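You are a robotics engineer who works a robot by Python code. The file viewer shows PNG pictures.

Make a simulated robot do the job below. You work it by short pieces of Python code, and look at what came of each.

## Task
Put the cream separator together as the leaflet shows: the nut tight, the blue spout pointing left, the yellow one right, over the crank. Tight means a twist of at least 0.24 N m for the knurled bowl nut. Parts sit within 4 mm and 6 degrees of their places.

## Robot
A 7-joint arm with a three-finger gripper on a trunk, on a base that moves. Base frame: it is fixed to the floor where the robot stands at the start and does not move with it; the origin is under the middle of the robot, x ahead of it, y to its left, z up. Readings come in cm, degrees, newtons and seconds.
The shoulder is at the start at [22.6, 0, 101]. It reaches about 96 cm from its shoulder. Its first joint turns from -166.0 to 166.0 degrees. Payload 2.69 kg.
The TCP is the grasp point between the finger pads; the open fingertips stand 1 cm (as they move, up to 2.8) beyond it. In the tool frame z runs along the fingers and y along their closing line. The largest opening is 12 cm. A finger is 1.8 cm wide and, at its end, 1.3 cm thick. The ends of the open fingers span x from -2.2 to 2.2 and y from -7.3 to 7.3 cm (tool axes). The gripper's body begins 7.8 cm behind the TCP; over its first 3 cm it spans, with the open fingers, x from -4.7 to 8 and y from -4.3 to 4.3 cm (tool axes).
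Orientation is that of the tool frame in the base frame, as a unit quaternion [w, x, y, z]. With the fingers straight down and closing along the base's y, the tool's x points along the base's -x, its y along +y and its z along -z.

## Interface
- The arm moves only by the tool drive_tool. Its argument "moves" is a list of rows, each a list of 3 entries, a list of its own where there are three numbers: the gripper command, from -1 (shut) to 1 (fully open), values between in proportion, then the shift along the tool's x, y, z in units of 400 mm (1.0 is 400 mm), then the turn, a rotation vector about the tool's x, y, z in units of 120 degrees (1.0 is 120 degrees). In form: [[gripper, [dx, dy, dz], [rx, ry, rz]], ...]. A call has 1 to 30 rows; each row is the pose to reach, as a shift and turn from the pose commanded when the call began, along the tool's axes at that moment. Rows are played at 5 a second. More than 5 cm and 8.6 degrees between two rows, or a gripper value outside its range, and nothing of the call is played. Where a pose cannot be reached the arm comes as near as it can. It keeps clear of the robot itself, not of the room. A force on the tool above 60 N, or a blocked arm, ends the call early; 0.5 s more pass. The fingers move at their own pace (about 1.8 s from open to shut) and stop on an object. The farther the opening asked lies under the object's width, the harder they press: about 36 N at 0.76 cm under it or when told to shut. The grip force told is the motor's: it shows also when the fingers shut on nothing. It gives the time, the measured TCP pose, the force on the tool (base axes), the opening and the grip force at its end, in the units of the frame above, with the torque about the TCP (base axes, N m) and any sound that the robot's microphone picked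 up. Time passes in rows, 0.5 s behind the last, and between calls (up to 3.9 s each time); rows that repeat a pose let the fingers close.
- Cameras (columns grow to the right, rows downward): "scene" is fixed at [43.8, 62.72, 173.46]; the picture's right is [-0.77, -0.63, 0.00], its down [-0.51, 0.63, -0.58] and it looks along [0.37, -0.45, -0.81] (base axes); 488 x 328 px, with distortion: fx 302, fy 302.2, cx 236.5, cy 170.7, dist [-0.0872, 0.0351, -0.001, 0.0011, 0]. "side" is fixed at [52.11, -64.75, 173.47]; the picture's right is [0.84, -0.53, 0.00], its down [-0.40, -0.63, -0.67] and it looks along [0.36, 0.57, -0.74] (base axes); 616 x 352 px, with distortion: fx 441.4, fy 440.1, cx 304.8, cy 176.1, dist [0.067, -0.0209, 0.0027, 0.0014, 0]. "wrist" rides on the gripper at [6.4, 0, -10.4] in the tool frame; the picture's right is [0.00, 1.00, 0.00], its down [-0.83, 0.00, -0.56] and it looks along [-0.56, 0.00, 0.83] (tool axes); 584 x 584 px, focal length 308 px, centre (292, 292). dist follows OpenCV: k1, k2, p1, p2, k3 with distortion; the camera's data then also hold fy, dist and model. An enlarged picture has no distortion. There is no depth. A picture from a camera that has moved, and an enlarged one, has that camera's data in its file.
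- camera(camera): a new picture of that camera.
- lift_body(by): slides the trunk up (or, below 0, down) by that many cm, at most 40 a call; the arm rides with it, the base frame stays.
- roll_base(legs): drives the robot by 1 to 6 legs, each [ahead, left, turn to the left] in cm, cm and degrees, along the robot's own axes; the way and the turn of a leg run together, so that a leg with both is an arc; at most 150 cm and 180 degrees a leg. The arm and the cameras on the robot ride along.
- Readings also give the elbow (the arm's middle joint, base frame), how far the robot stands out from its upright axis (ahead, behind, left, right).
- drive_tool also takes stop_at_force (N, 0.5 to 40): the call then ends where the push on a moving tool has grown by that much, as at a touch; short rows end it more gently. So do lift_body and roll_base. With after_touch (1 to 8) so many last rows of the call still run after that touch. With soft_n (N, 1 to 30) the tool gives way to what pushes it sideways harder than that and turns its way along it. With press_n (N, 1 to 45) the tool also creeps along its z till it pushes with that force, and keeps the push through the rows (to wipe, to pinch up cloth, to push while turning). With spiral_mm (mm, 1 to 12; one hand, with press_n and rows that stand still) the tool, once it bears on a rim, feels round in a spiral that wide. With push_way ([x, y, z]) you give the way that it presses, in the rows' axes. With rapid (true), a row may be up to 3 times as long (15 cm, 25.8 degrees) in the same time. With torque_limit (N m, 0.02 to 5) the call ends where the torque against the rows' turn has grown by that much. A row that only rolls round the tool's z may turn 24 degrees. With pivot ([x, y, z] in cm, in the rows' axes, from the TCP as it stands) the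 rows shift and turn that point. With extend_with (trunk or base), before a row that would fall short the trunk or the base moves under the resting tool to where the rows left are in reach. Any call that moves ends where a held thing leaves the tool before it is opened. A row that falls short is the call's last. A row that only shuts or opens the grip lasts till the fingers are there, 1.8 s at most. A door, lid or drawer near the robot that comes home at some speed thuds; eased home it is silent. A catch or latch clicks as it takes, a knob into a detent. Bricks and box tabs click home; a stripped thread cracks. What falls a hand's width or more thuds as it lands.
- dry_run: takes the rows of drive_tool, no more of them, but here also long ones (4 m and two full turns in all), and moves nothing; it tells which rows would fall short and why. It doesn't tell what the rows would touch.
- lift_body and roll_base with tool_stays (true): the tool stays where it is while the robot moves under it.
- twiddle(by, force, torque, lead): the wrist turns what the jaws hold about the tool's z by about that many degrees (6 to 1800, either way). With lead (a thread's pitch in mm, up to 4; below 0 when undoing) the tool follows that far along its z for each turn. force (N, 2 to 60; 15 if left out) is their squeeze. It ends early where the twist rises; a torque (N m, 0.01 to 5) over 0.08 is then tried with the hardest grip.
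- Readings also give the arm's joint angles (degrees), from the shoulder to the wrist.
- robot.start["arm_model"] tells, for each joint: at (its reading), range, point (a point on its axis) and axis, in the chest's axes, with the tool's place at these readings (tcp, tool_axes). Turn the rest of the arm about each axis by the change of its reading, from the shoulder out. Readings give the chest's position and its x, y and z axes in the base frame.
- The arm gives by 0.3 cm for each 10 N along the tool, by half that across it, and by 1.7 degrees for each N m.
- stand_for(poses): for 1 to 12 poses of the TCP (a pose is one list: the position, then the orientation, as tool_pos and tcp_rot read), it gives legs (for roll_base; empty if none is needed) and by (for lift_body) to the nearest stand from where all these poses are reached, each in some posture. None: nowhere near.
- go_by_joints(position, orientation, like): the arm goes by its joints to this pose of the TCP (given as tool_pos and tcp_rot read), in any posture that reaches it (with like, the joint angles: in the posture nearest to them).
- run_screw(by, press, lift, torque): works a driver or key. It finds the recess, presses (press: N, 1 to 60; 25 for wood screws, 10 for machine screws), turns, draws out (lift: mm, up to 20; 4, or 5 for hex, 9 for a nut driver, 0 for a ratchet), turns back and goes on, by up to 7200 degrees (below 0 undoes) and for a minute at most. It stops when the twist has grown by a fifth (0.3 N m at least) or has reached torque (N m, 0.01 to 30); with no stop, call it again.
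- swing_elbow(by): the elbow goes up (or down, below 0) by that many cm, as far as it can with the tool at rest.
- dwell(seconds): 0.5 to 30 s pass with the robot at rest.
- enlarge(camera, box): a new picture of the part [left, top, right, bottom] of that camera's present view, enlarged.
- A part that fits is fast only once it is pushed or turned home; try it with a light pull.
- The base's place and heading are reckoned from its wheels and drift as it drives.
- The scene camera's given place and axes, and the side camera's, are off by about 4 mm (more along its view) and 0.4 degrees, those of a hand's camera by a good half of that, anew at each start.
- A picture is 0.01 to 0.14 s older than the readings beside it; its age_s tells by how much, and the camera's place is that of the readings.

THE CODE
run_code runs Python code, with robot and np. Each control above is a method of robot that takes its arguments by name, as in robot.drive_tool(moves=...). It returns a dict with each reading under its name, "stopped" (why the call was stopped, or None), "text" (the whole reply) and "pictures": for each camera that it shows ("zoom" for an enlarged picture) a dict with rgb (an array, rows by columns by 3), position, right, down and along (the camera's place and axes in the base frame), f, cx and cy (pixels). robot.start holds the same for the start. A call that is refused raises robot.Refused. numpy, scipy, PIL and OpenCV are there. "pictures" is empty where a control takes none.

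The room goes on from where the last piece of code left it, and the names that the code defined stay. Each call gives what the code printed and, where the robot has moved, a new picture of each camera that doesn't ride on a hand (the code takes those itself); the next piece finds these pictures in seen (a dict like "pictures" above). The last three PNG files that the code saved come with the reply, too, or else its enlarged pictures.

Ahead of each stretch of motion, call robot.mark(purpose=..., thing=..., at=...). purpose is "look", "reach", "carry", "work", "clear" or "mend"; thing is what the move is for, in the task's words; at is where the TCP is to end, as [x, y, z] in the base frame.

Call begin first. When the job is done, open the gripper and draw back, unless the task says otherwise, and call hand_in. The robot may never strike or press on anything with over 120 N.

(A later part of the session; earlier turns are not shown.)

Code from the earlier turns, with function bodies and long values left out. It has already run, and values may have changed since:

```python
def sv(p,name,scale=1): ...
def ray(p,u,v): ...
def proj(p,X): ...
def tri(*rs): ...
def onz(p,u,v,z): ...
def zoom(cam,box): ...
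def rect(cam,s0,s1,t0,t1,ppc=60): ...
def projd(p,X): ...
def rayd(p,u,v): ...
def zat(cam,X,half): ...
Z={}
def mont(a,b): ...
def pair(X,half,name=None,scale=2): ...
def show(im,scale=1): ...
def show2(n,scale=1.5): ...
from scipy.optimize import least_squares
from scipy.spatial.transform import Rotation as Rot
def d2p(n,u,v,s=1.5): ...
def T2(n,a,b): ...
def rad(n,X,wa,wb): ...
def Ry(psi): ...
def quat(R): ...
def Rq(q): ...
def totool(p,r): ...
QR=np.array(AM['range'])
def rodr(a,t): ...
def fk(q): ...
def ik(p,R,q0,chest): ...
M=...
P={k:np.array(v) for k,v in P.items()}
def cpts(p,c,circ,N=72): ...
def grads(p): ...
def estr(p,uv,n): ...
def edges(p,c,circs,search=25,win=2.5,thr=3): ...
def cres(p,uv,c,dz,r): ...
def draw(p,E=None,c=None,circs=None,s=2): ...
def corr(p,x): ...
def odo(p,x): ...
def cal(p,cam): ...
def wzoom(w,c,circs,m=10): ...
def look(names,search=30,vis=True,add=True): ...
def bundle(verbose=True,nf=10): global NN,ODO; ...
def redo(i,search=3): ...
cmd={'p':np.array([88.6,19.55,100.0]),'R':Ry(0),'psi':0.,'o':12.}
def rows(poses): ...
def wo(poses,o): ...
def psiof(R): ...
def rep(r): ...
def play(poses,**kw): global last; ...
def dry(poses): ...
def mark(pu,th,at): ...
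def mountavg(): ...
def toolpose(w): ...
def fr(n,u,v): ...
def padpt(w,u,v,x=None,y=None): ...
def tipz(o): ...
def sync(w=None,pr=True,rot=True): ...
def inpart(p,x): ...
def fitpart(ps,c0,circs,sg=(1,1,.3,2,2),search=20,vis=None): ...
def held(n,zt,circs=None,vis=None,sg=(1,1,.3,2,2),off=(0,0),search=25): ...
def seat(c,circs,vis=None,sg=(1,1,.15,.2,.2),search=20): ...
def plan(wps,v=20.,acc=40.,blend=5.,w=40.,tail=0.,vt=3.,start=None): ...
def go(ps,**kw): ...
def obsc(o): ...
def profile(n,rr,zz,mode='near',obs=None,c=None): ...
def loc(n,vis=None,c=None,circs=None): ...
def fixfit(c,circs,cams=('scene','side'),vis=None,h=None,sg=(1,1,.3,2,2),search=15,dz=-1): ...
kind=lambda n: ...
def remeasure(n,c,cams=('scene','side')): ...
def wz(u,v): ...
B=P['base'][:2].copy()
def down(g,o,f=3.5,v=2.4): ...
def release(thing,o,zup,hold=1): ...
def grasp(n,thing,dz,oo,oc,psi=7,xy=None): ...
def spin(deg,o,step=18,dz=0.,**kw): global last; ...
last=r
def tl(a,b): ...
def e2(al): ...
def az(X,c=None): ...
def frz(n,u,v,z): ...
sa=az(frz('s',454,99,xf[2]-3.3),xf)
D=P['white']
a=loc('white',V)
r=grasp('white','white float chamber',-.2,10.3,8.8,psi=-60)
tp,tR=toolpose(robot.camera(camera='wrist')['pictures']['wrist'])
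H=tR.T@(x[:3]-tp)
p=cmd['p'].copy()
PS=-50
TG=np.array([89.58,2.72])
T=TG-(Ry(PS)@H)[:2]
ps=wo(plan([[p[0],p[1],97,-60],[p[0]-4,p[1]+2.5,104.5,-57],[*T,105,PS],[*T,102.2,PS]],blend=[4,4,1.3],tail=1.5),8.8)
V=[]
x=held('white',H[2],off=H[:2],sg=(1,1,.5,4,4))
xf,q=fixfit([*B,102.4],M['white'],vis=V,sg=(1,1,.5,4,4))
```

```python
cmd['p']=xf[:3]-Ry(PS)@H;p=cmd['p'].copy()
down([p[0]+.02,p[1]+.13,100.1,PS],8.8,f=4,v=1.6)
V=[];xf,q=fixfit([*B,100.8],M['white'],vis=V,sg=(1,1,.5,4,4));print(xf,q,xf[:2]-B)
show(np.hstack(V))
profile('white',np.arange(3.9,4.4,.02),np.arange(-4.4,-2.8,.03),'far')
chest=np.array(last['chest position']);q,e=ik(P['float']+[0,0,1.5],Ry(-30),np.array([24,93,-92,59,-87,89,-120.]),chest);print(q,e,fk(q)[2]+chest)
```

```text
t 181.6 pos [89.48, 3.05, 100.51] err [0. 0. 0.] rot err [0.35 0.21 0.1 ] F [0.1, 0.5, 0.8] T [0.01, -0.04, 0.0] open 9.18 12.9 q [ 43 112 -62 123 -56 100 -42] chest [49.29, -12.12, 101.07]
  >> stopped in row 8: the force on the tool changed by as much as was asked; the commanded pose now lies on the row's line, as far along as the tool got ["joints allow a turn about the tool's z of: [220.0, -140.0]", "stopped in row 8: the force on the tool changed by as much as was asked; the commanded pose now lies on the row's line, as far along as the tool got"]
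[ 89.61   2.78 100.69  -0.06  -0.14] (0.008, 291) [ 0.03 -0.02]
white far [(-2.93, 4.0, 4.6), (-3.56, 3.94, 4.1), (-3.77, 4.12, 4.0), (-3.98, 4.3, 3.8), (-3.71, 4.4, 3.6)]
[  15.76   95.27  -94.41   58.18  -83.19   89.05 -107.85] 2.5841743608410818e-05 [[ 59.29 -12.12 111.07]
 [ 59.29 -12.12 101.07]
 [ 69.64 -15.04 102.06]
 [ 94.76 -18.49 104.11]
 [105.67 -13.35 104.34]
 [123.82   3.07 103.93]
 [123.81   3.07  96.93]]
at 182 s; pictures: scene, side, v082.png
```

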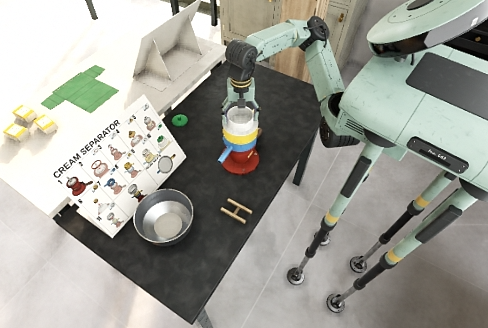

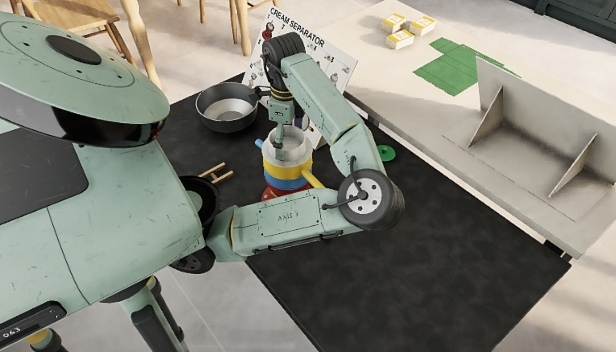

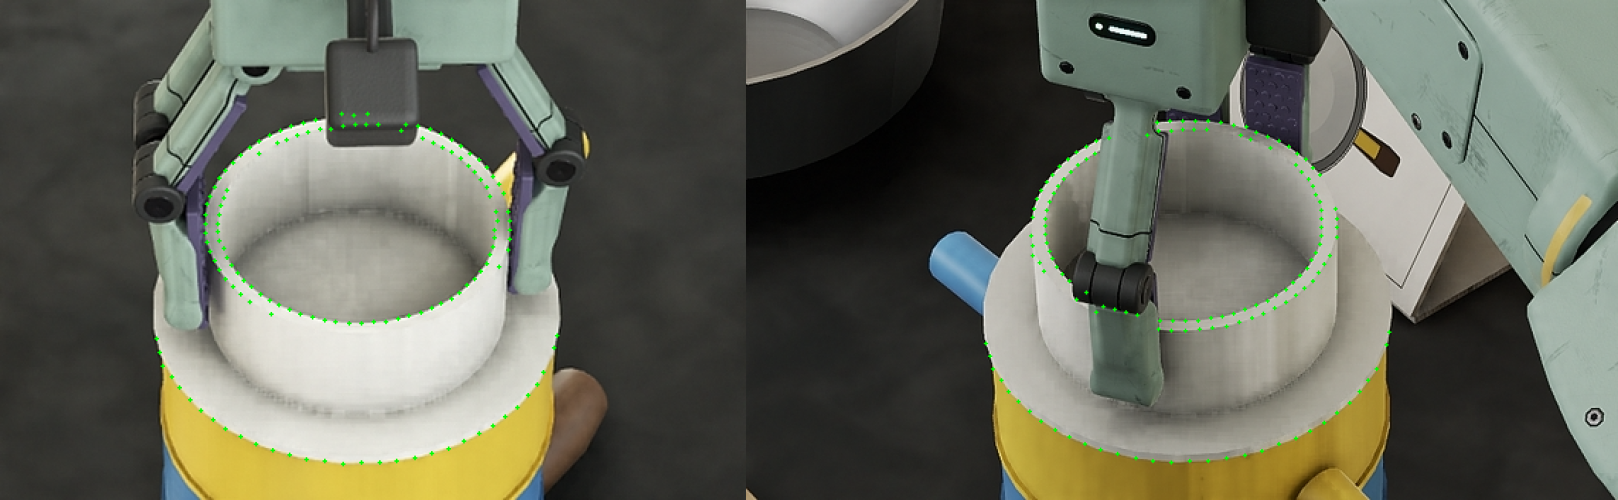

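```python
cmd['p']=xf[:3]-Ry(PS)@H;p=cmd['p'].copy();D=P['float']
mark('clear','white float chamber',[p[0],p[1],104.5]);go([[*p,PS,10.2]]+wo(plan([[p[0],p[1],104.5,PS]],v=10,acc=30),10.2))
ps=wo(plan([[p[0]+2.5,p[1],105.6,-49],[D[0]-12,D[1],102,-33],[D[0],D[1],90,-30],[D[0],D[1],82.5,-30]],blend=[2.5,8,4],tail=1.2),3.0)
for q in ps[:2]: q[4]=10.2
mark('reach','green float',[D[0],D[1],D[2]+1.3]);go(ps);print(last['elbow'])
V=[];a=loc('float',V);xf,q=fixfit([*B,100.7],M['white'],vis=V);print(xf,q);show(np.hstack(V),.75)
```

```text
t 183.1 pos [89.35, 3.01, 104.66] err [-0.21  0.18  0.16] rot err [0.35 0.21 0.1 ] F [0.2, 0.2, 0.5] T [0.01, 0.04, 0.01] open 10.2 0.1 q [ 42 114 -58 118 -52 103 -43] chest [49.29, -12.12, 101.07]
  >> None ["joints allow a turn about the tool's z of: [220.0, -130.0]"]
t 186.7 pos [123.43, 3.29, 82.23] err [-0.38  0.21 -0.27] rot err [0.14 0.08 0.09] F [-1.1, -0.2, 0.0] T [0.01, -0.01, 0.0] open 2.94 0.1 q [  16   93  -88   59  -88   94 -107] chest [49.3, -12.12, 101.07]
  >> None ["joints allow a turn about the tool's z of: [280.0, -60.0]"]
[94.67, -18.97, 103.21]
 seen [123.67   2.97  78.7    0.01   0.03] d [-0.13 -0.11 -0.19] (0.005, 110)
  tool by sight [123.63   3.16  82.34] minus cmd [-0.17  0.08 -0.16]
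[ 89.61   2.78 100.69   0.01  -0.08] (0.006, 338)
at 187 s; pictures: scene, side, v083.png
```

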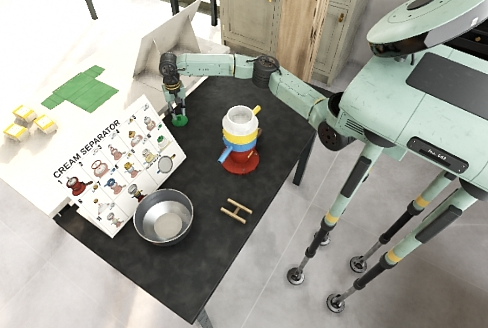

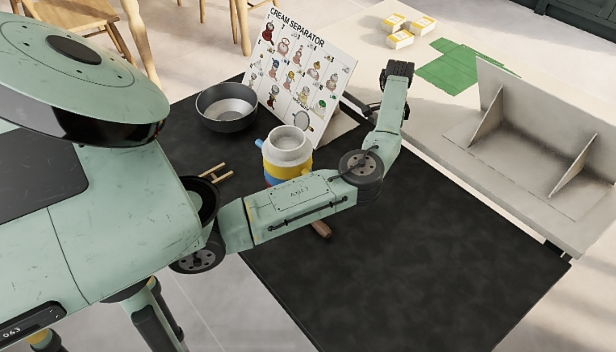

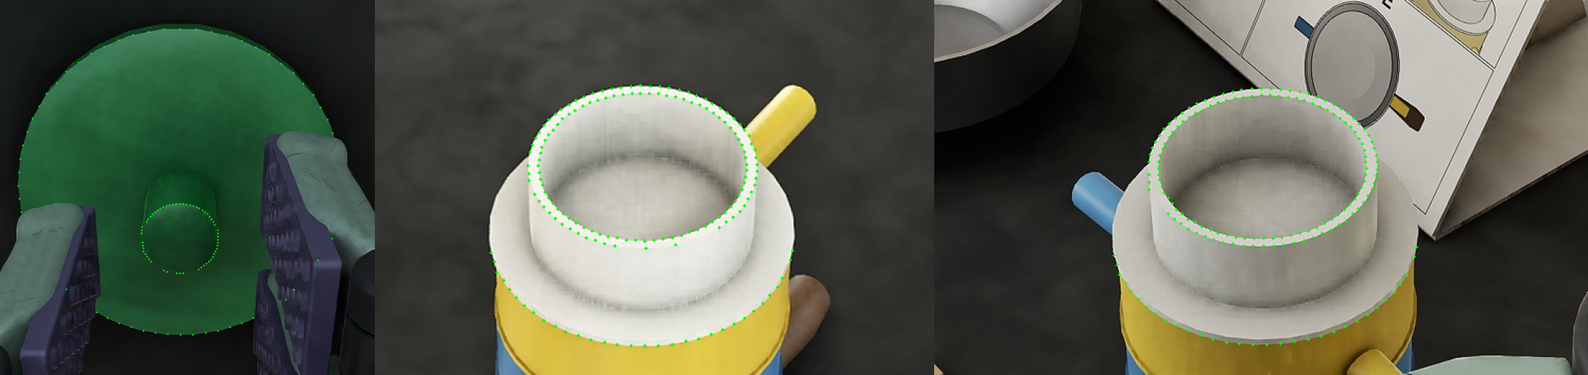

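```python
P['white_']=xf[:3].copy()
cmd['p']=a;r=grasp('float','green float',1.4,3.0,1.0,psi=-30)
x=held('float',1.4);tp,tR=toolpose(robot.camera(camera='wrist')['pictures']['wrist']);H=tR.T@(x[:3]-tp)
assert 1.1<r['opening']<1.6 and r['finger_force']>5
p=cmd['p'].copy();PS=-30;TG=np.array([89.6,2.79]);T=TG-(Ry(PS)@H)[:2]
ps=wo(plan([[p[0],p[1],89,PS],[106,p[1],106.5,PS],[*T,106.8,PS],[*T,105.3,PS]],blend=[4,7,1],tail=1.2),1.0)
mark('carry','green float',[*T,101.3]);go(ps)
V=[];x=held('float',H[2],off=H[:2],sg=(1,1,.5,4,4))
xf,q=fixfit([*B,103.9],M['float'],vis=V,sg=(1,1,.5,4,4));print(xf,q,xf[:2]-TG)
show(np.hstack(V))
```

```text
t 188.6 pos [123.71, 3.29, 80.4] err [-0.1   0.21  0.11] rot err [0.14 0.08 0.09] F [-0.5, 0.3, 1.1] T [0.0, -0.02, 0.0] open 1.42 13.1 q [  16   92  -88   58  -89   92 -108] chest [49.29, -12.12, 101.07]
  >> None ['mean force: [0.02, -0.41, 0.17]', "joints allow a turn about the tool's z of: [280.0, -60.0]"]
 held float [123.64   3.04  78.86   0.     0.19] in tool [-0.01  0.04  1.5 ] (0.005, 114)
t 192.4 pos [89.65, 2.73, 105.55] err [ 0.08 -0.03  0.25] rot err [0.14 0.08 0.09] F [0.3, -0.7, 0.2] T [-0.03, -0.03, -0.02] open 1.42 13.7 q [ 42 114 -57 116 -52 105 -63] chest [49.3, -12.12, 101.02]
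  >> None ["joints allow a turn about the tool's z of: [240.0, -110.0]"]
 held float [ 89.71   2.58 103.96   0.1    0.1 ] in tool [-0.01  0.04  1.5 ] (0.004, 111)
[ 89.79   2.7  103.99   0.17   0.12] (0.014, 155) [ 0.19 -0.09]
at 192 s; pictures: scene, side, v084.png
```

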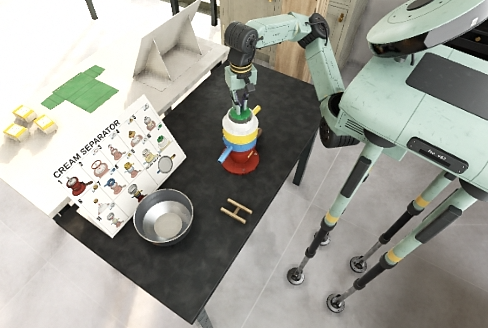

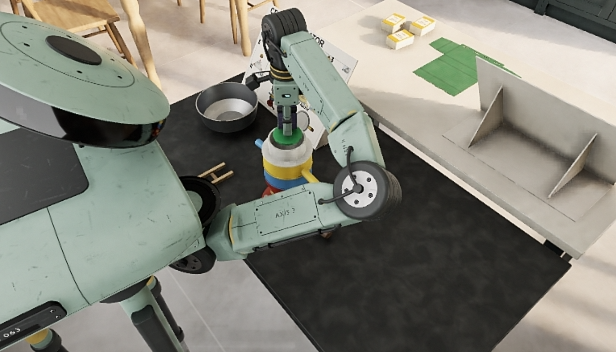

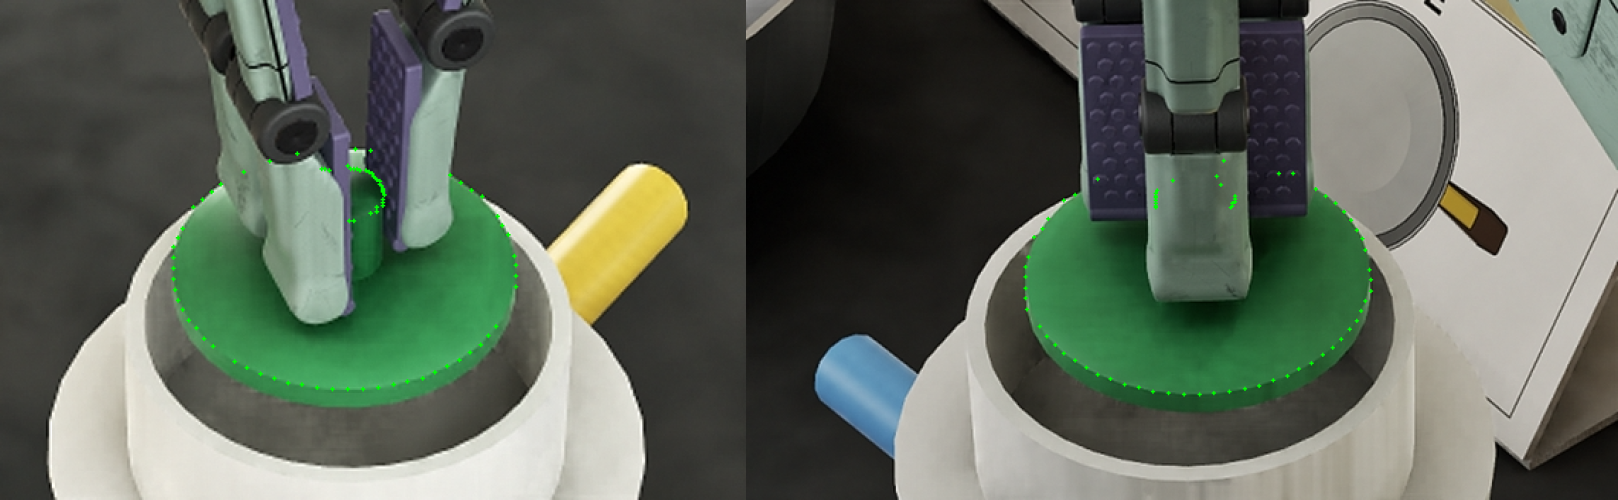

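```python
cmd['p']=xf[:3]-Ry(PS)@H;p=cmd['p'].copy()
down([p[0]-.17,p[1]+.08,100.8,PS],1.0,f=3.5)
V=[];x=held('float',H[2],vis=V,off=H[:2]);xw=seat(P['white_'],M['white'],V);print('float - chamber',x[:3]-xw[:3]);aF=loc('white_')
show(np.hstack(V))
profile('tank',np.arange(7.5,9.5,.02),np.arange(-7,-4,.03),'far');profile('tank',np.arange(7.5,9.6,.02),np.arange(-7,-4,.03),'near');profile('tank',np.arange(4.2,5.4,.02),np.arange(-9,-7,.03),'far')
chest=np.array(last['chest position'])
def lean(al,t): return Rot.from_rotvec(np.radians(t)*np.r_[e2(al+90),0]).as_matrix()
for al,c,z in[(-120,P['tank'],84.2),(-105,P['tank'],84.2),(-120,B,111),(-105,B,111),(-90,B,111)]:
    q,e=ik(np.r_[c[:2]+9.4*e2(al),z],lean(al,10)@Ry(al+90),np.array(last['joint angles']),chest);print(al,q,round(e,2),fk(q)[2][[3,5]]+chest)
```

```text
t 195.1 pos [89.48, 2.94, 101.41] err [0. 0. 0.] rot err [0.25 0.05 0.09] F [-1.6, 0.0, 0.8] T [0.03, -0.01, 0.0] open 1.42 13.1 q [ 42 111 -60 122 -56 102 -61] chest [49.29, -12.12, 101.02]
  >> stopped in row 11: the force on the tool changed by as much as was asked; the commanded pose now lies on the row's line, as far along as the tool got ["joints allow a turn about the tool's z of: [240.0, -120.0]", "stopped in row 11: the force on the tool changed by as much as was asked; the commanded pose now lies on the row's line, as far along as the tool got"]
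 held float [89.45  2.67 99.92 -0.09  0.14] in tool [-0.03  0.04  1.5 ] (0.004, 120)
 seen [ 89.43   2.65 100.67   0.01   0.08] d [-0.18 -0.13 -0.02] (0.005, 111)
float - chamber [ 0.02  0.03 -0.75]
 seen [ 89.43   2.65 100.67   0.     0.05] d [-0.18 -0.13 -0.02] (0.005, 111)
  tool by sight [ 89.59   2.78 101.44] minus cmd [-0.    0.03  0.03]
tank far [(-5.77, 8.38, 10.7), (-5.62, 8.62, 4.4), (-5.26, 9.48, 2.6), (-4.9, 9.26, 2.5), (-4.48, 9.36, 2.5), (-4.33, 8.98, 2.4), (-4.96, 9.08, 2.4), (-4.15, 9.12, 2.4), (-4.03, 8.82, 2.3)]
tank near [(-5.71, 8.68, 8.8), (-4.06, 7.98, 4.4), (-4.24, 7.9, 4.4), (-6.37, 8.02, 4.3), (-5.05, 7.5, 4.0), (-6.58, 7.78, 4.0), (-6.85, 7.5, 4.0), (-4.09, 7.62, 3.9), (-4.03, 8.28, 3.7)]
tank far [(-8.19, 4.88, 8.7), (-7.8, 4.46, 6.0), (-8.88, 5.0, 4.7), (-8.58, 4.7, 3.9)]
-120 [ -6.84  97.64 -86.44 105.61 -89.65  85.3  -36.98] 0.0 [[ 94.26  -4.38 106.03]
 [ 83.56  30.15 107.38]]
-105 [ -3.49  96.59 -85.79 104.37 -88.05  84.05 -56.58] 0.0 [[ 94.74  -6.44 105.41]
 [ 86.81  28.8  107.38]]
-120 [ 63.91 112.58 -39.12 122.53 -43.03 104.02 -70.51] 0.0 [[ 75.44 -40.05 117.36]
 [ 82.85  -8.89 134.18]]
-105 [ 63.96 111.87 -42.67 118.88 -43.85 104.67 -89.76] 0.0 [[ 75.68 -40.22 116.83]
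 [ 86.1  -10.23 134.18]]
-90 [  61.88  111.69  -46.49  114.39  -44.93  105.97 -107.72] 0.0 [[ 76.88 -39.63 116.58]
 [ 89.59 -10.69 134.18]]
at 195 s; pictures: scene, side, v085.png
```

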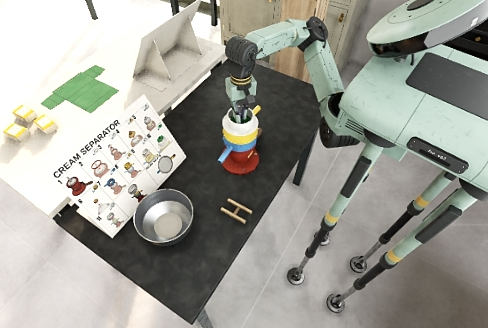

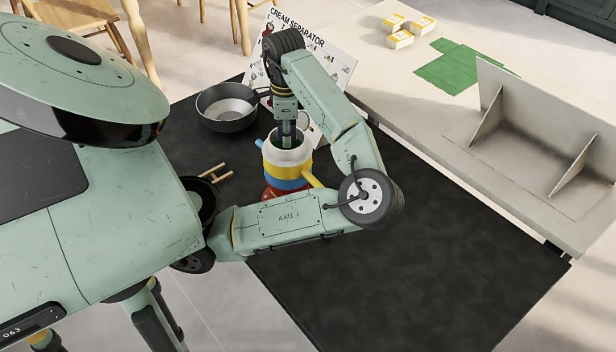

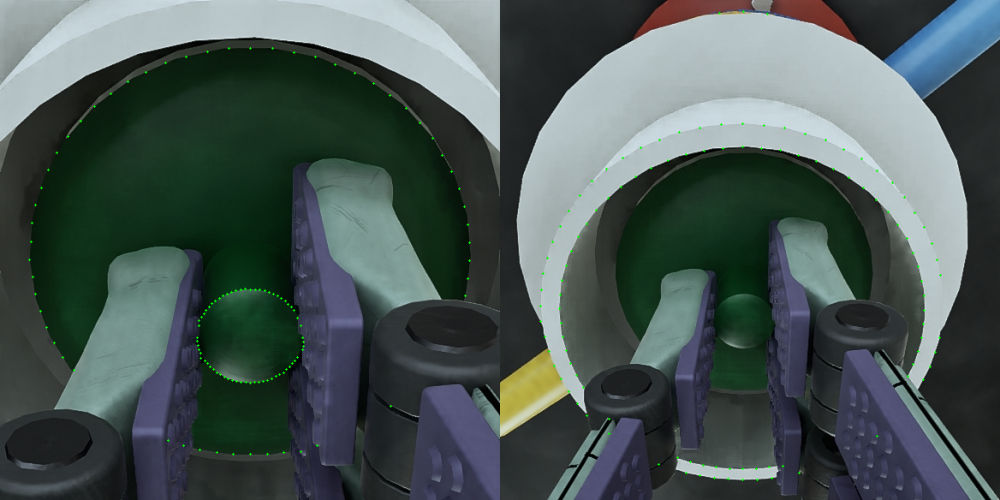

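```python
cmd['p']=aF;p=aF.copy();AL=-120;LE=lean(AL,10.8);RT=LE@Ry(-30);D=P['tank']
rimpt=np.r_[D[:2]+9.485*e2(AL),D[2]];GT=rimpt+RT[:,2]*1.2;HV=GT-RT[:,2]*5.2;print(RT[:,2],GT,HV)
def ik2(p,R,q0,chest,q2):
    def f(q):
        a,b,_=fk(q);return np.r_[(a+chest-p),Rot.from_matrix(b@R.T).as_rotvec()*50,.3*(q[1]-q2)]
    s=least_squares(f,q0,bounds=(QR[:,0],QR[:,1]));return s.x,np.linalg.norm(s.fun)
qh,e=ik2(HV,RT,np.array([-7,110,-100,105,-80,75,-37.]),chest,117);print(qh,e,fk(qh)[2][[3,5]]+chest)
mark('clear','green float',[87.5,13,106.5])
go([[*p,PS,3.0]]+wo(plan([[p[0],p[1],106.5,PS],[87.5,13,106.5,PS]],v=15,acc=35,blend=2),3.0))
q0=np.array(last['joint angles'])
for t in np.linspace(0,1,6):
    a_,R_,pts=fk(q0+(qh-q0)*t);print(a_+chest,pts[3]+chest,pts[5]+chest)
```

```text
[ 0.09  0.16 -0.98] [85.66 33.81 84.12] [85.18 32.97 89.23]
[ -5.03 117.   -93.31 106.13 -73.02  72.8  -39.93] 3.72678352444439e-14 [[ 91.02  -5.8  117.18]
 [ 82.98  29.15 112.35]]
t 197.5 pos [87.54, 13.09, 106.57] err [0.04 0.09 0.07] rot err [0.03 0.11 0.09] F [0.1, -0.2, -0.4] T [0.01, 0.01, 0.01] open 3.01 0.1 q [ 24 119 -62 109 -53 103 -53] chest [49.3, -12.11, 101.02]
  >> None ["joints allow a turn about the tool's z of: [230.0, -120.0]"]
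[ 87.31  13.09 106.55] [ 88.77 -21.54 119.74] [ 87.4   13.11 130.09]
[ 87.65  17.58 103.3 ] [ 89.87 -18.49 119.25] [ 87.45  16.8  126.83]
[87.6  21.86 99.9 ] [ 90.65 -15.36 118.75] [ 86.97  20.33 123.38]
[87.15 25.88 96.39] [ 91.1  -12.18 118.23] [ 86.02  23.61 119.79]
[86.33 29.59 92.82] [ 91.22  -8.98 117.71] [ 84.67  26.57 116.1 ]
[85.18 32.97 89.23] [ 91.02  -5.8  117.18] [ 82.98  29.15 112.35]
at 198 s; pictures: scene, side
```

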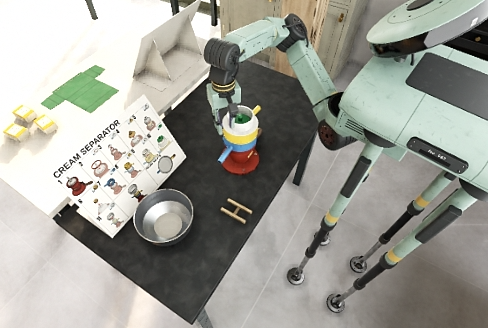

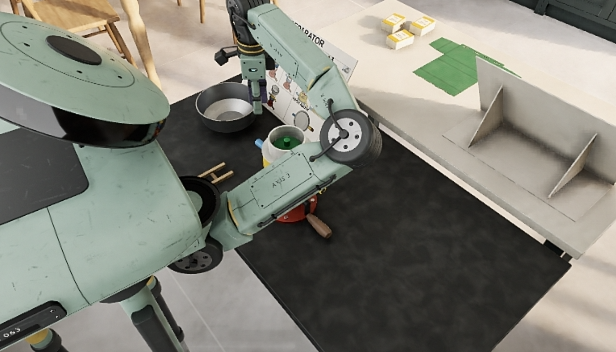

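```python
mark('reach','supply tank',GT)
r=robot.go_by_joints(position=(HV+[-.15,.2,0]).tolist(),orientation=quat(RT),like=qh.tolist());last=r
TILT=LE;cmd.update(p=HV.copy(),R=RT.copy(),psi=-30.);rep(r);print(r['elbow'])
M['tank']=M['tank'][:2]+[(-5.77,8.38,'far'),(-8.19,4.88,'all')]
V=[];a=loc('tank',V);xf,q=fixfit(P['tank'],M['tank'][:3],vis=V);print(xf,q,P['tank'])
show(np.hstack(V),.75)
```

```text
t 199.2 pos [84.95, 33.09, 89.19] err [-0.23  0.12 -0.04] rot err [-0.12 -0.05  0.08] F [-0.2, 0.5, 0.1] T [0.04, 0.0, 0.0] open 3.01 0.0 q [ -5 114 -91 106 -75  76 -39] chest [49.26, -12.07, 101.07]
[91.72, -5.42, 115.79]
 seen [90.18 41.67 85.15 -0.12  0.16] d [-0.11 -0.16 -0.14] (0.013, 179)
  tool by sight [85.13 32.97 89.22] minus cmd [-0.04 -0.   -0.  ]
[90.29 41.83 85.31  0.07  0.02] (0.013, 299) [90.29 41.83 85.3 ]
at 199 s; pictures: scene, side, v086.png
```

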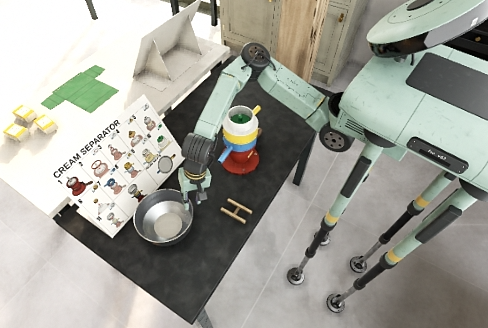

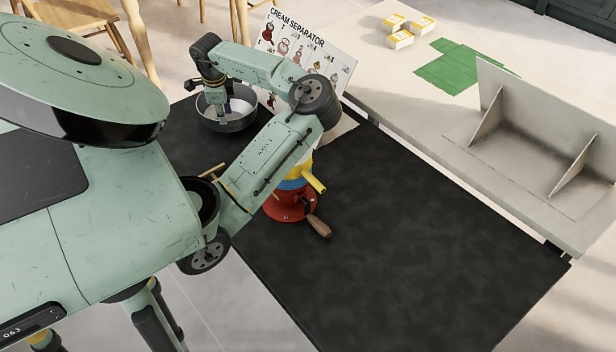

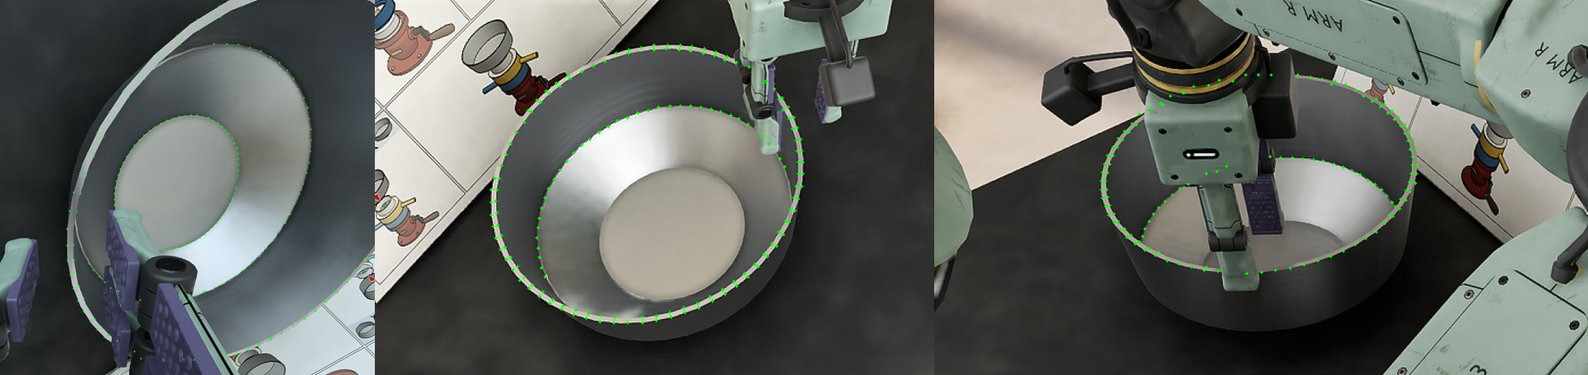

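```python
cmd['p']=a
r=go(wo(plan([[*GT,-30]],v=8,acc=25),2.4));print(r['elbow'])
assert r['elbow'][2]>109.5
r=go([[*GT,-30,0]]*2);print(r['elbow'])
V=[];xf,q=fixfit(P['tank'],M['tank'][:3],vis=V);print(xf,q,P['tank'])
show(np.hstack(V))
```

```text
t 200.7 pos [85.63, 33.92, 84.14] err [-0.03  0.11  0.02] rot err [-0.12 -0.05  0.08] F [-0.2, -0.5, 0.5] T [0.04, 0.01, -0.02] open 2.4 0.0 q [ -7 108 -94 106 -83  75 -37] chest [49.26, -12.06, 101.03]
  >> None ["joints allow a turn about the tool's z of: [210.0, -130.0]"]
[92.94, -4.46, 111.89]
t 202.0 pos [85.6, 33.92, 84.13] err [-0.06  0.11  0.01] rot err [-0.09  0.06  0.09] F [-0.3, -0.4, 0.1] T [0.03, -0.04, 0.04] open 0.53 35.1 q [ -7 108 -94 106 -83  75 -37] chest [49.26, -12.06, 101.03]
  >> None ['mean force: [-0.31, 0.05, -0.09]', "joints allow a turn about the tool's z of: [210.0, -130.0]"]
[92.75, -4.41, 111.58]
[90.4  41.77 85.3   0.03  0.01] (0.013, 256) [90.29 41.83 85.3 ]
at 202 s; pictures: scene, side, v087.png
```

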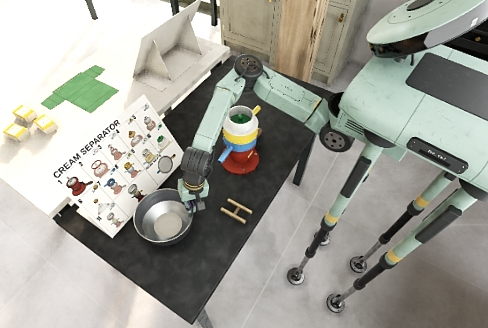

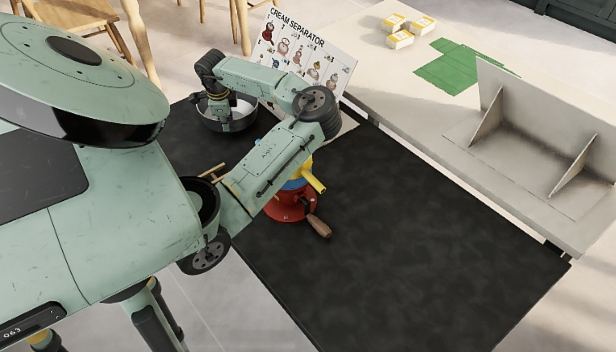

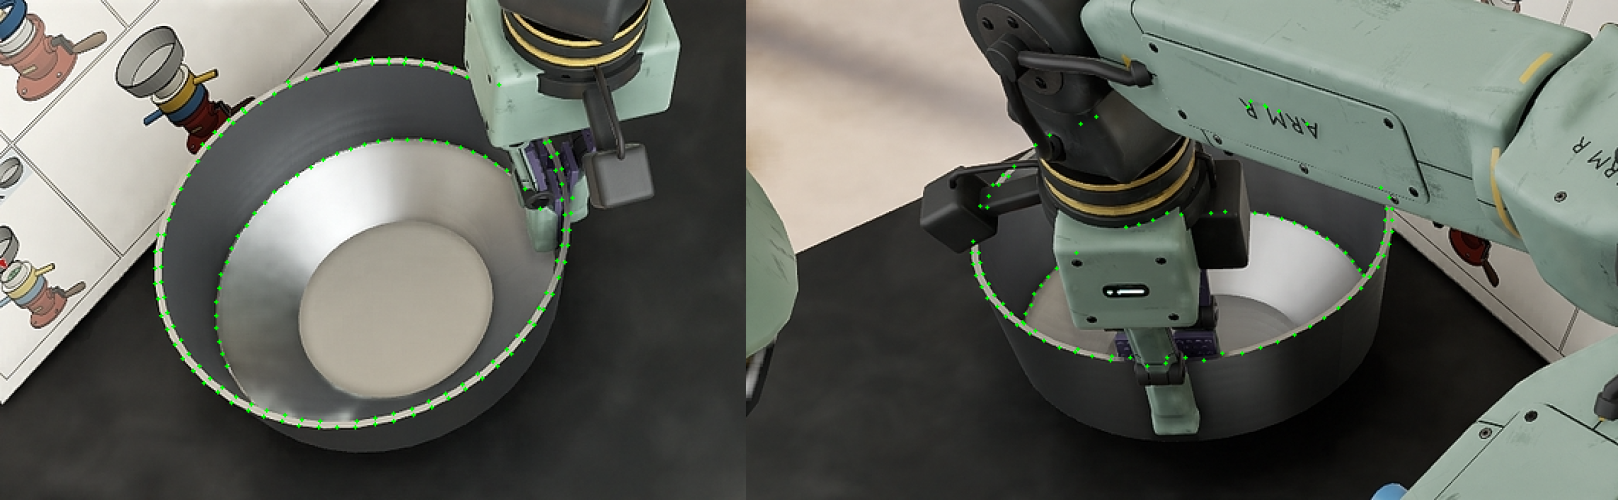

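```python
p=cmd['p'].copy();OFF=xf[:3]-p;T=TG-OFF[:2]
ps=wo(plan([[p[0],p[1],100,-30],[p[0],20,111.8,-30],[*T,111.8,-30],[*T,110.2,-30]],v=16,acc=25,blend=[6,6,1],tail=1.3),0)
mark('carry','supply tank',[*T,108]);go(ps)
V=[];xf,q=fixfit([*B,111.3],M['tank'][:3],vis=V,sg=(1,1,.5,4,4),search=25);print(xf,q,xf[:2]-TG)
show(np.hstack(V))
show(robot.camera(camera='wrist')['pictures']['wrist'],1.5)
```

```text
t 207.2 pos [84.64, -4.96, 110.26] err [-0.22  0.21  0.06] rot err [ 0.25 -0.02 -0.05] F [0.0, 0.1, -3.0] T [-0.23, 0.12, 0.01] open 0.53 34.8 q [ 59 108 -38 124 -46 107 -66] chest [49.28, -12.07, 101.08]
  >> None ["joints allow a turn about the tool's z of: [40.0, -110.0]"]
[ 89.64   2.96 111.22  -1.15   0.75] (0.019, 215) [0.04 0.17]
at 207 s; pictures: scene, side, v088.png, v089.png
```

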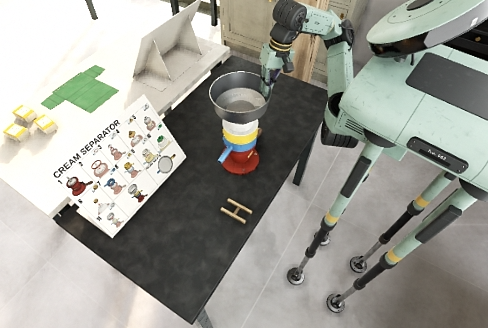

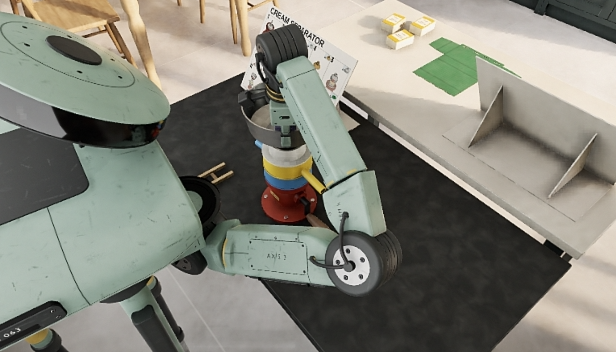

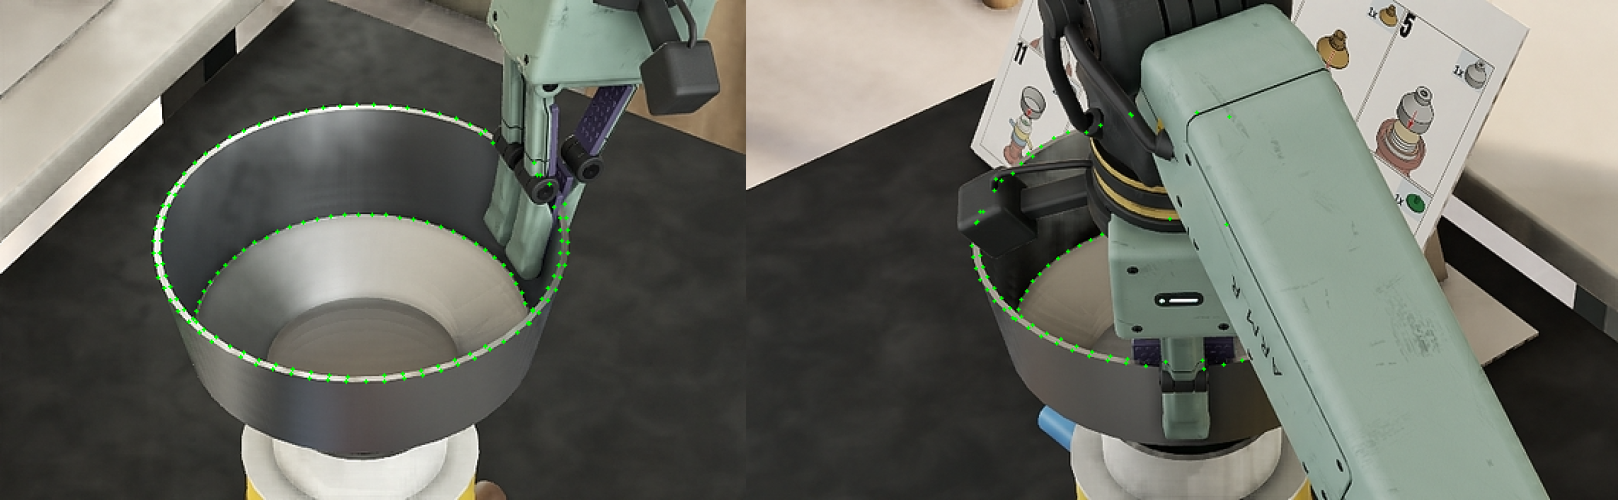

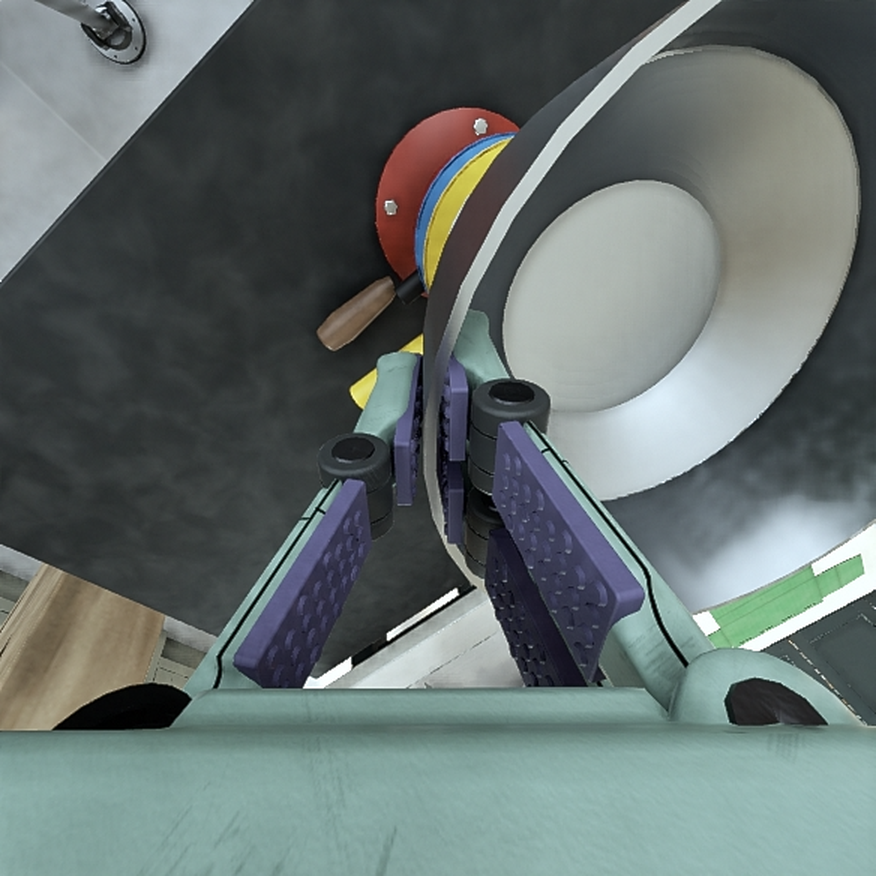

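```python
xw=seat(xf[:3],M['tank'],sg=(1,1,.5,4,4))
foot=xf[:3]+tl(xf[3],xf[4])@[0,0,-9.1];dR=tl(-.85*xf[3],-.85*xf[4]);p=cmd['p'].copy()
pn=np.r_[TG,foot[2]]+dR@(p-foot);print(foot,pn-p)
TILT=dR@LE
ps=wo(plan([[pn[0],pn[1],pn[2]-.4,-30],[pn[0],pn[1],pn[2]-2.9,-30]],v=1.6,acc=10,blend=.2),0)
r=go(ps,stop_at_force=4.5);cmd['p'][:2]=pn[:2]
V=[];xf,q=fixfit([*B,109.1],M['tank'][:3],vis=V,sg=(1,1,.5,4,4),search=25,dz=-4);print(xf,q,xf[:2]-TG)
xw=seat(xf[:3],M['tank'],sg=(1,1,.5,4,4))
show(np.hstack(V))
```

```text
seen [ 89.47   2.79 111.2   -1.32   1.15] d [-0.17 -0.17 -0.02] (0.015, 148)
[ 89.52   2.78 102.13] [-0.01 -0.13 -0.19]
t 209.7 pos [84.83, -5.24, 107.81] err [0. 0. 0.] rot err [ 1.13 -0.74  0.02] F [-0.7, -1.2, -1.3] T [-0.13, 0.04, -0.02] open 0.53 35.0 q [ 63 107 -40 128 -46 102 -68] chest [49.27, -12.06, 101.07]
  >> stopped in row 10: the force on the tool changed by as much as was asked; the commanded pose now lies on the row's line, as far along as the tool got ["joints allow a turn about the tool's z of: [40.0, -110.0]", "stopped in row 10: the force on the tool changed by as much as was asked; the commanded pose now lies on the row's line, as far along as the tool got"]
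[ 89.7    2.77 109.22  -0.02  -0.07] (0.015, 237) [ 0.1  -0.02]
 seen [ 89.51   2.6  109.13  -0.16   0.21] d [-0.18 -0.17 -0.09] (0.013, 148)
at 210 s; pictures: scene, side, v090.png
```

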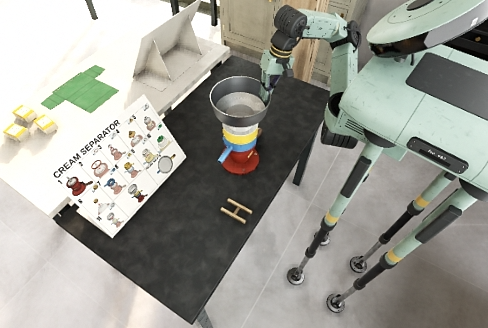

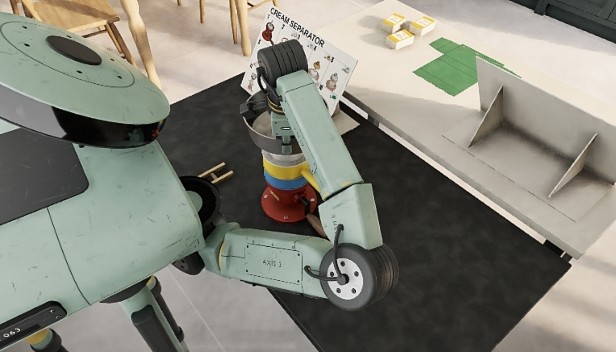

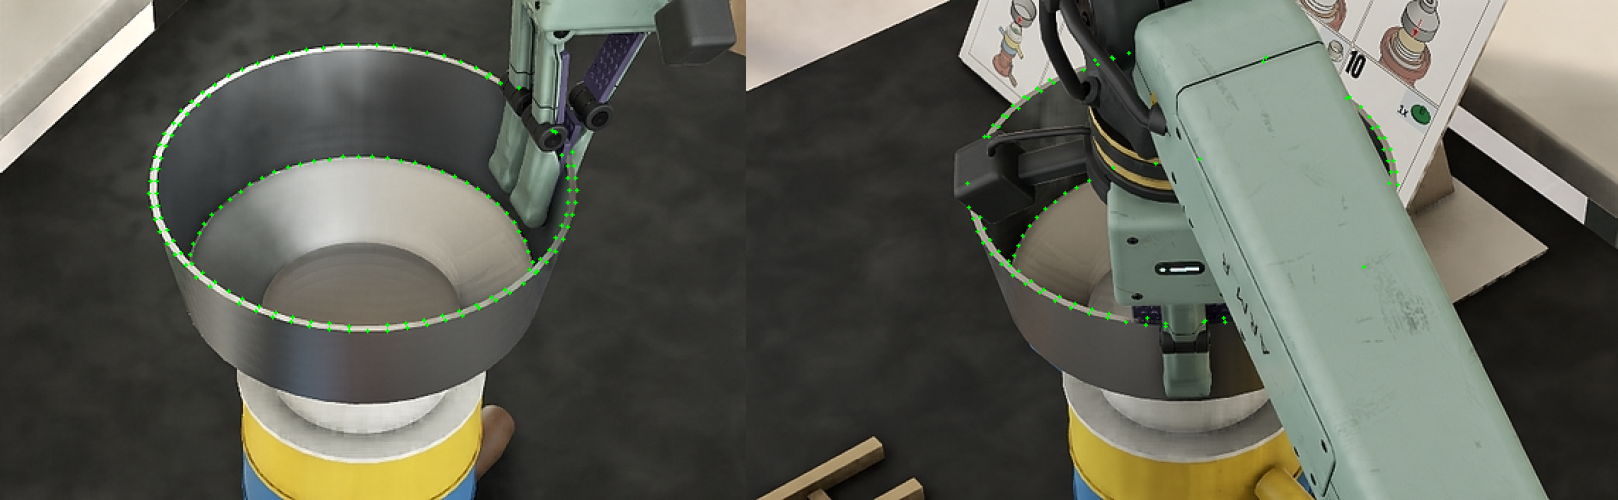

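```python
cmd['R']=TILT@Ry(-30);p=cmd['p'].copy();u=p-cmd['R'][:,2]*6.5
end=[97,-25,113.5]
mark('clear','supply tank',end)
ps=[[*p,-30,2.6]]+wo(plan([[*u,-30],[*end,-30]],v=14,acc=25,blend=1.5),2.6)
go(ps)
V=[]
xf,q=fixfit([*B,109.2],M['tank'][:3],vis=V,sg=(1,1,.5,4,4),dz=-4);print('tank',xf,q,xf[:2]-B)
Z['s']=pair(np.r_[B+[.4,.6],95],21);show2('s')
Z['t']=pair(np.r_[B+[.4,.6],92],12);show2('t')
```

```text
t 213.3 pos [96.81, -24.82, 113.7] err [-0.19  0.18  0.2 ] rot err [ 0.12  0.27 -0.03] F [0.3, 0.4, 0.3] T [-0.01, 0.02, 0.0] open 2.62 0.1 q [  79  112  -52   97  -53  110 -113] chest [49.27, -12.06, 101.06]
  >> None ["joints allow a turn about the tool's z of: [10.0, -60.0]"]
tank [ 89.7    2.77 109.21   0.01  -0.07] (0.013, 307) [ 0.12 -0.03]
at 213 s; pictures: scene, side, v091.png, v092.png
```

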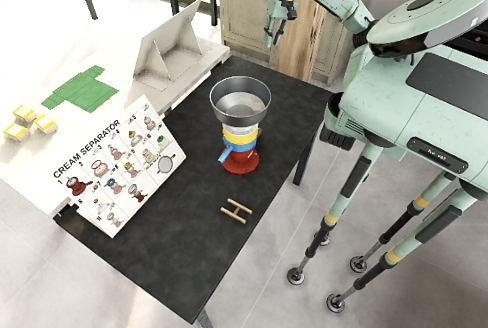

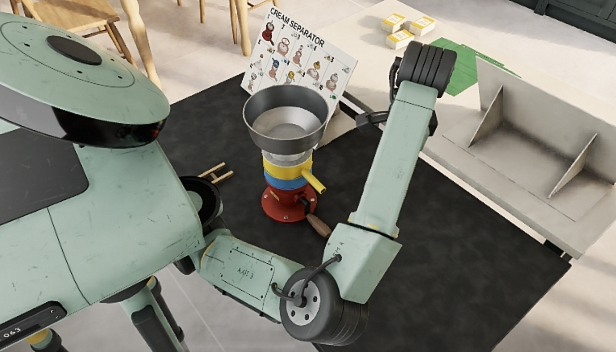

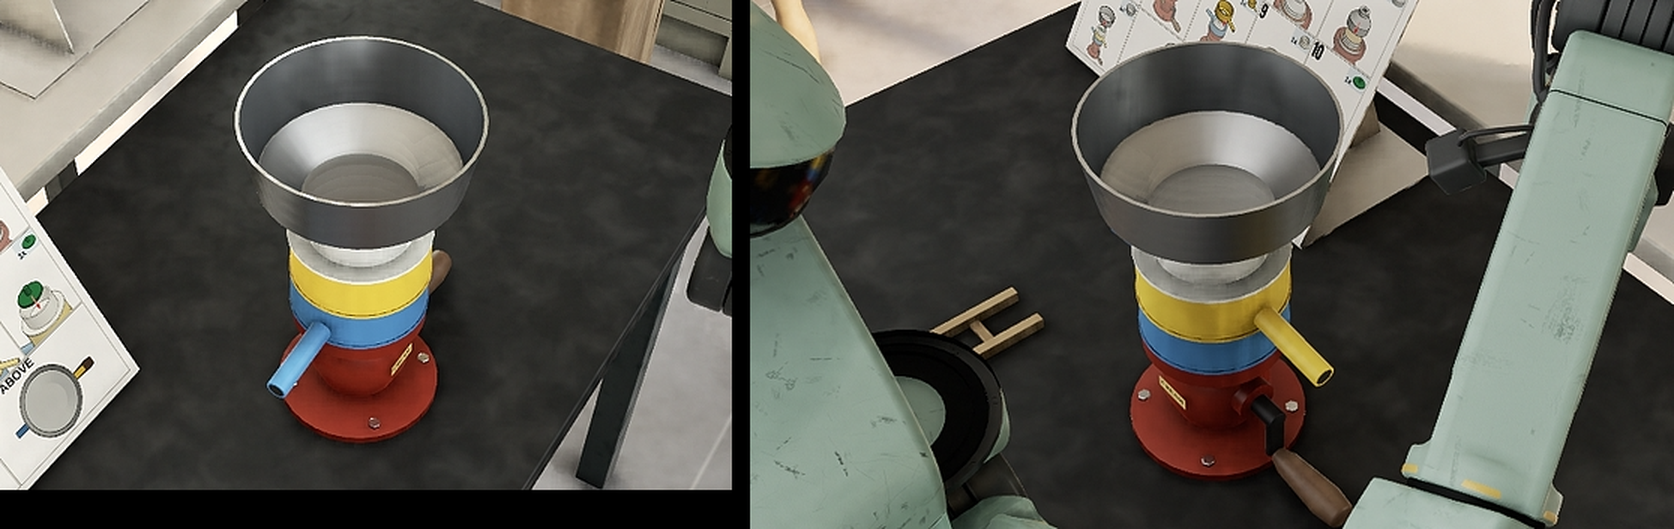

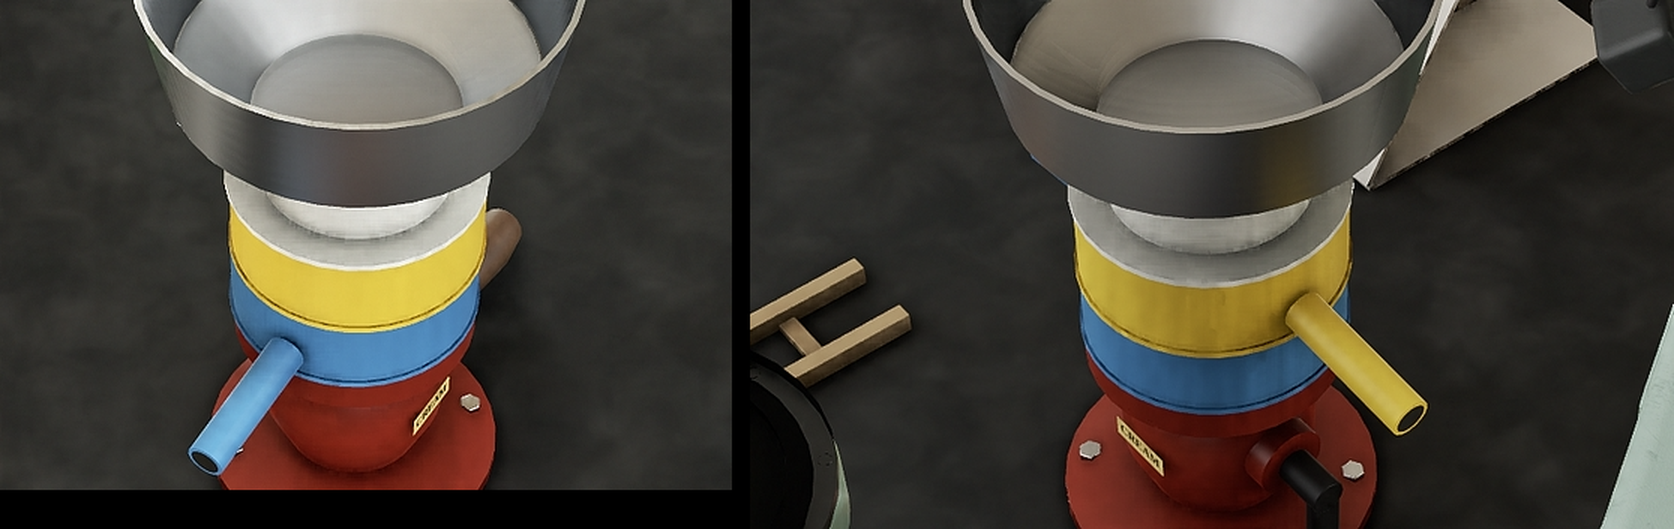

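```python
print('blue',az(frz('t',205,461,92.49-3.16),P['blue_']),'yellow',az(frz('t',1411,418,96.9-3.45),P['yellow_']),'bolts',az(frz('t',1090,449,77.6)),az(frz('t',1353,469,77.6)))
print('white',fixfit(P['white_'],M['white'][2:],dz=-4,search=6),B)
```

```text
blue (97.26, 13.45) yellow (-82.63, 13.57) bolts (142.21, 6.59) (-37.64, 6.63)
white (array([ 89.62,   2.77, 100.69,   0.27,   0.09]), (0.01, 64)) [89.58  2.8 ]
at 213 s; pictures: 598_zoom.png, 599_zoom.png
```

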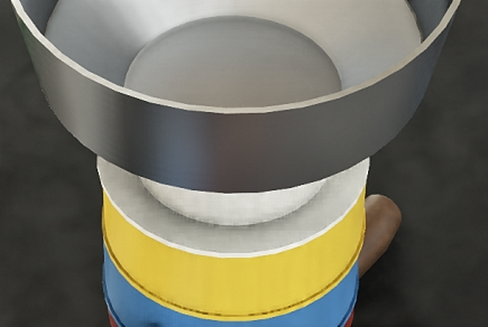

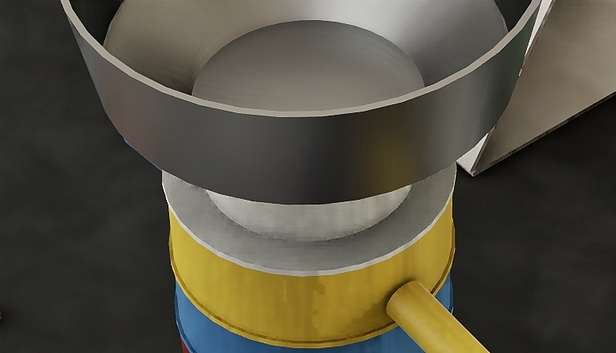

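```python
end=[97,-31,113]
mark('clear','cream separator',end);go(wo(plan([[*end,-30]],v=6,acc=15),12))
print(fixfit([*B,109.2],M['tank'][:3],sg=(1,1,.5,4,4),dz=-4))
```

```text
t 215.0 pos [96.92, -30.76, 113.0] err [-0.08  0.24  0.  ] rot err [ 0.03 -0.09  0.15] F [0.0, -0.6, -0.7] T [0.03, -0.01, 0.02] open 12.0 0.1 q [  84  112  -55   93  -55  111 -123] chest [49.27, -12.06, 101.07]
  >> None ["joints allow a turn about the tool's z of: [0.0, -50.0]"]
(array([ 89.7 ,   2.77, 109.21,   0.01,  -0.07]), (0.013, 308))
at 215 s; pictures: scene, side, 602_zoom.png, 603_zoom.png
```

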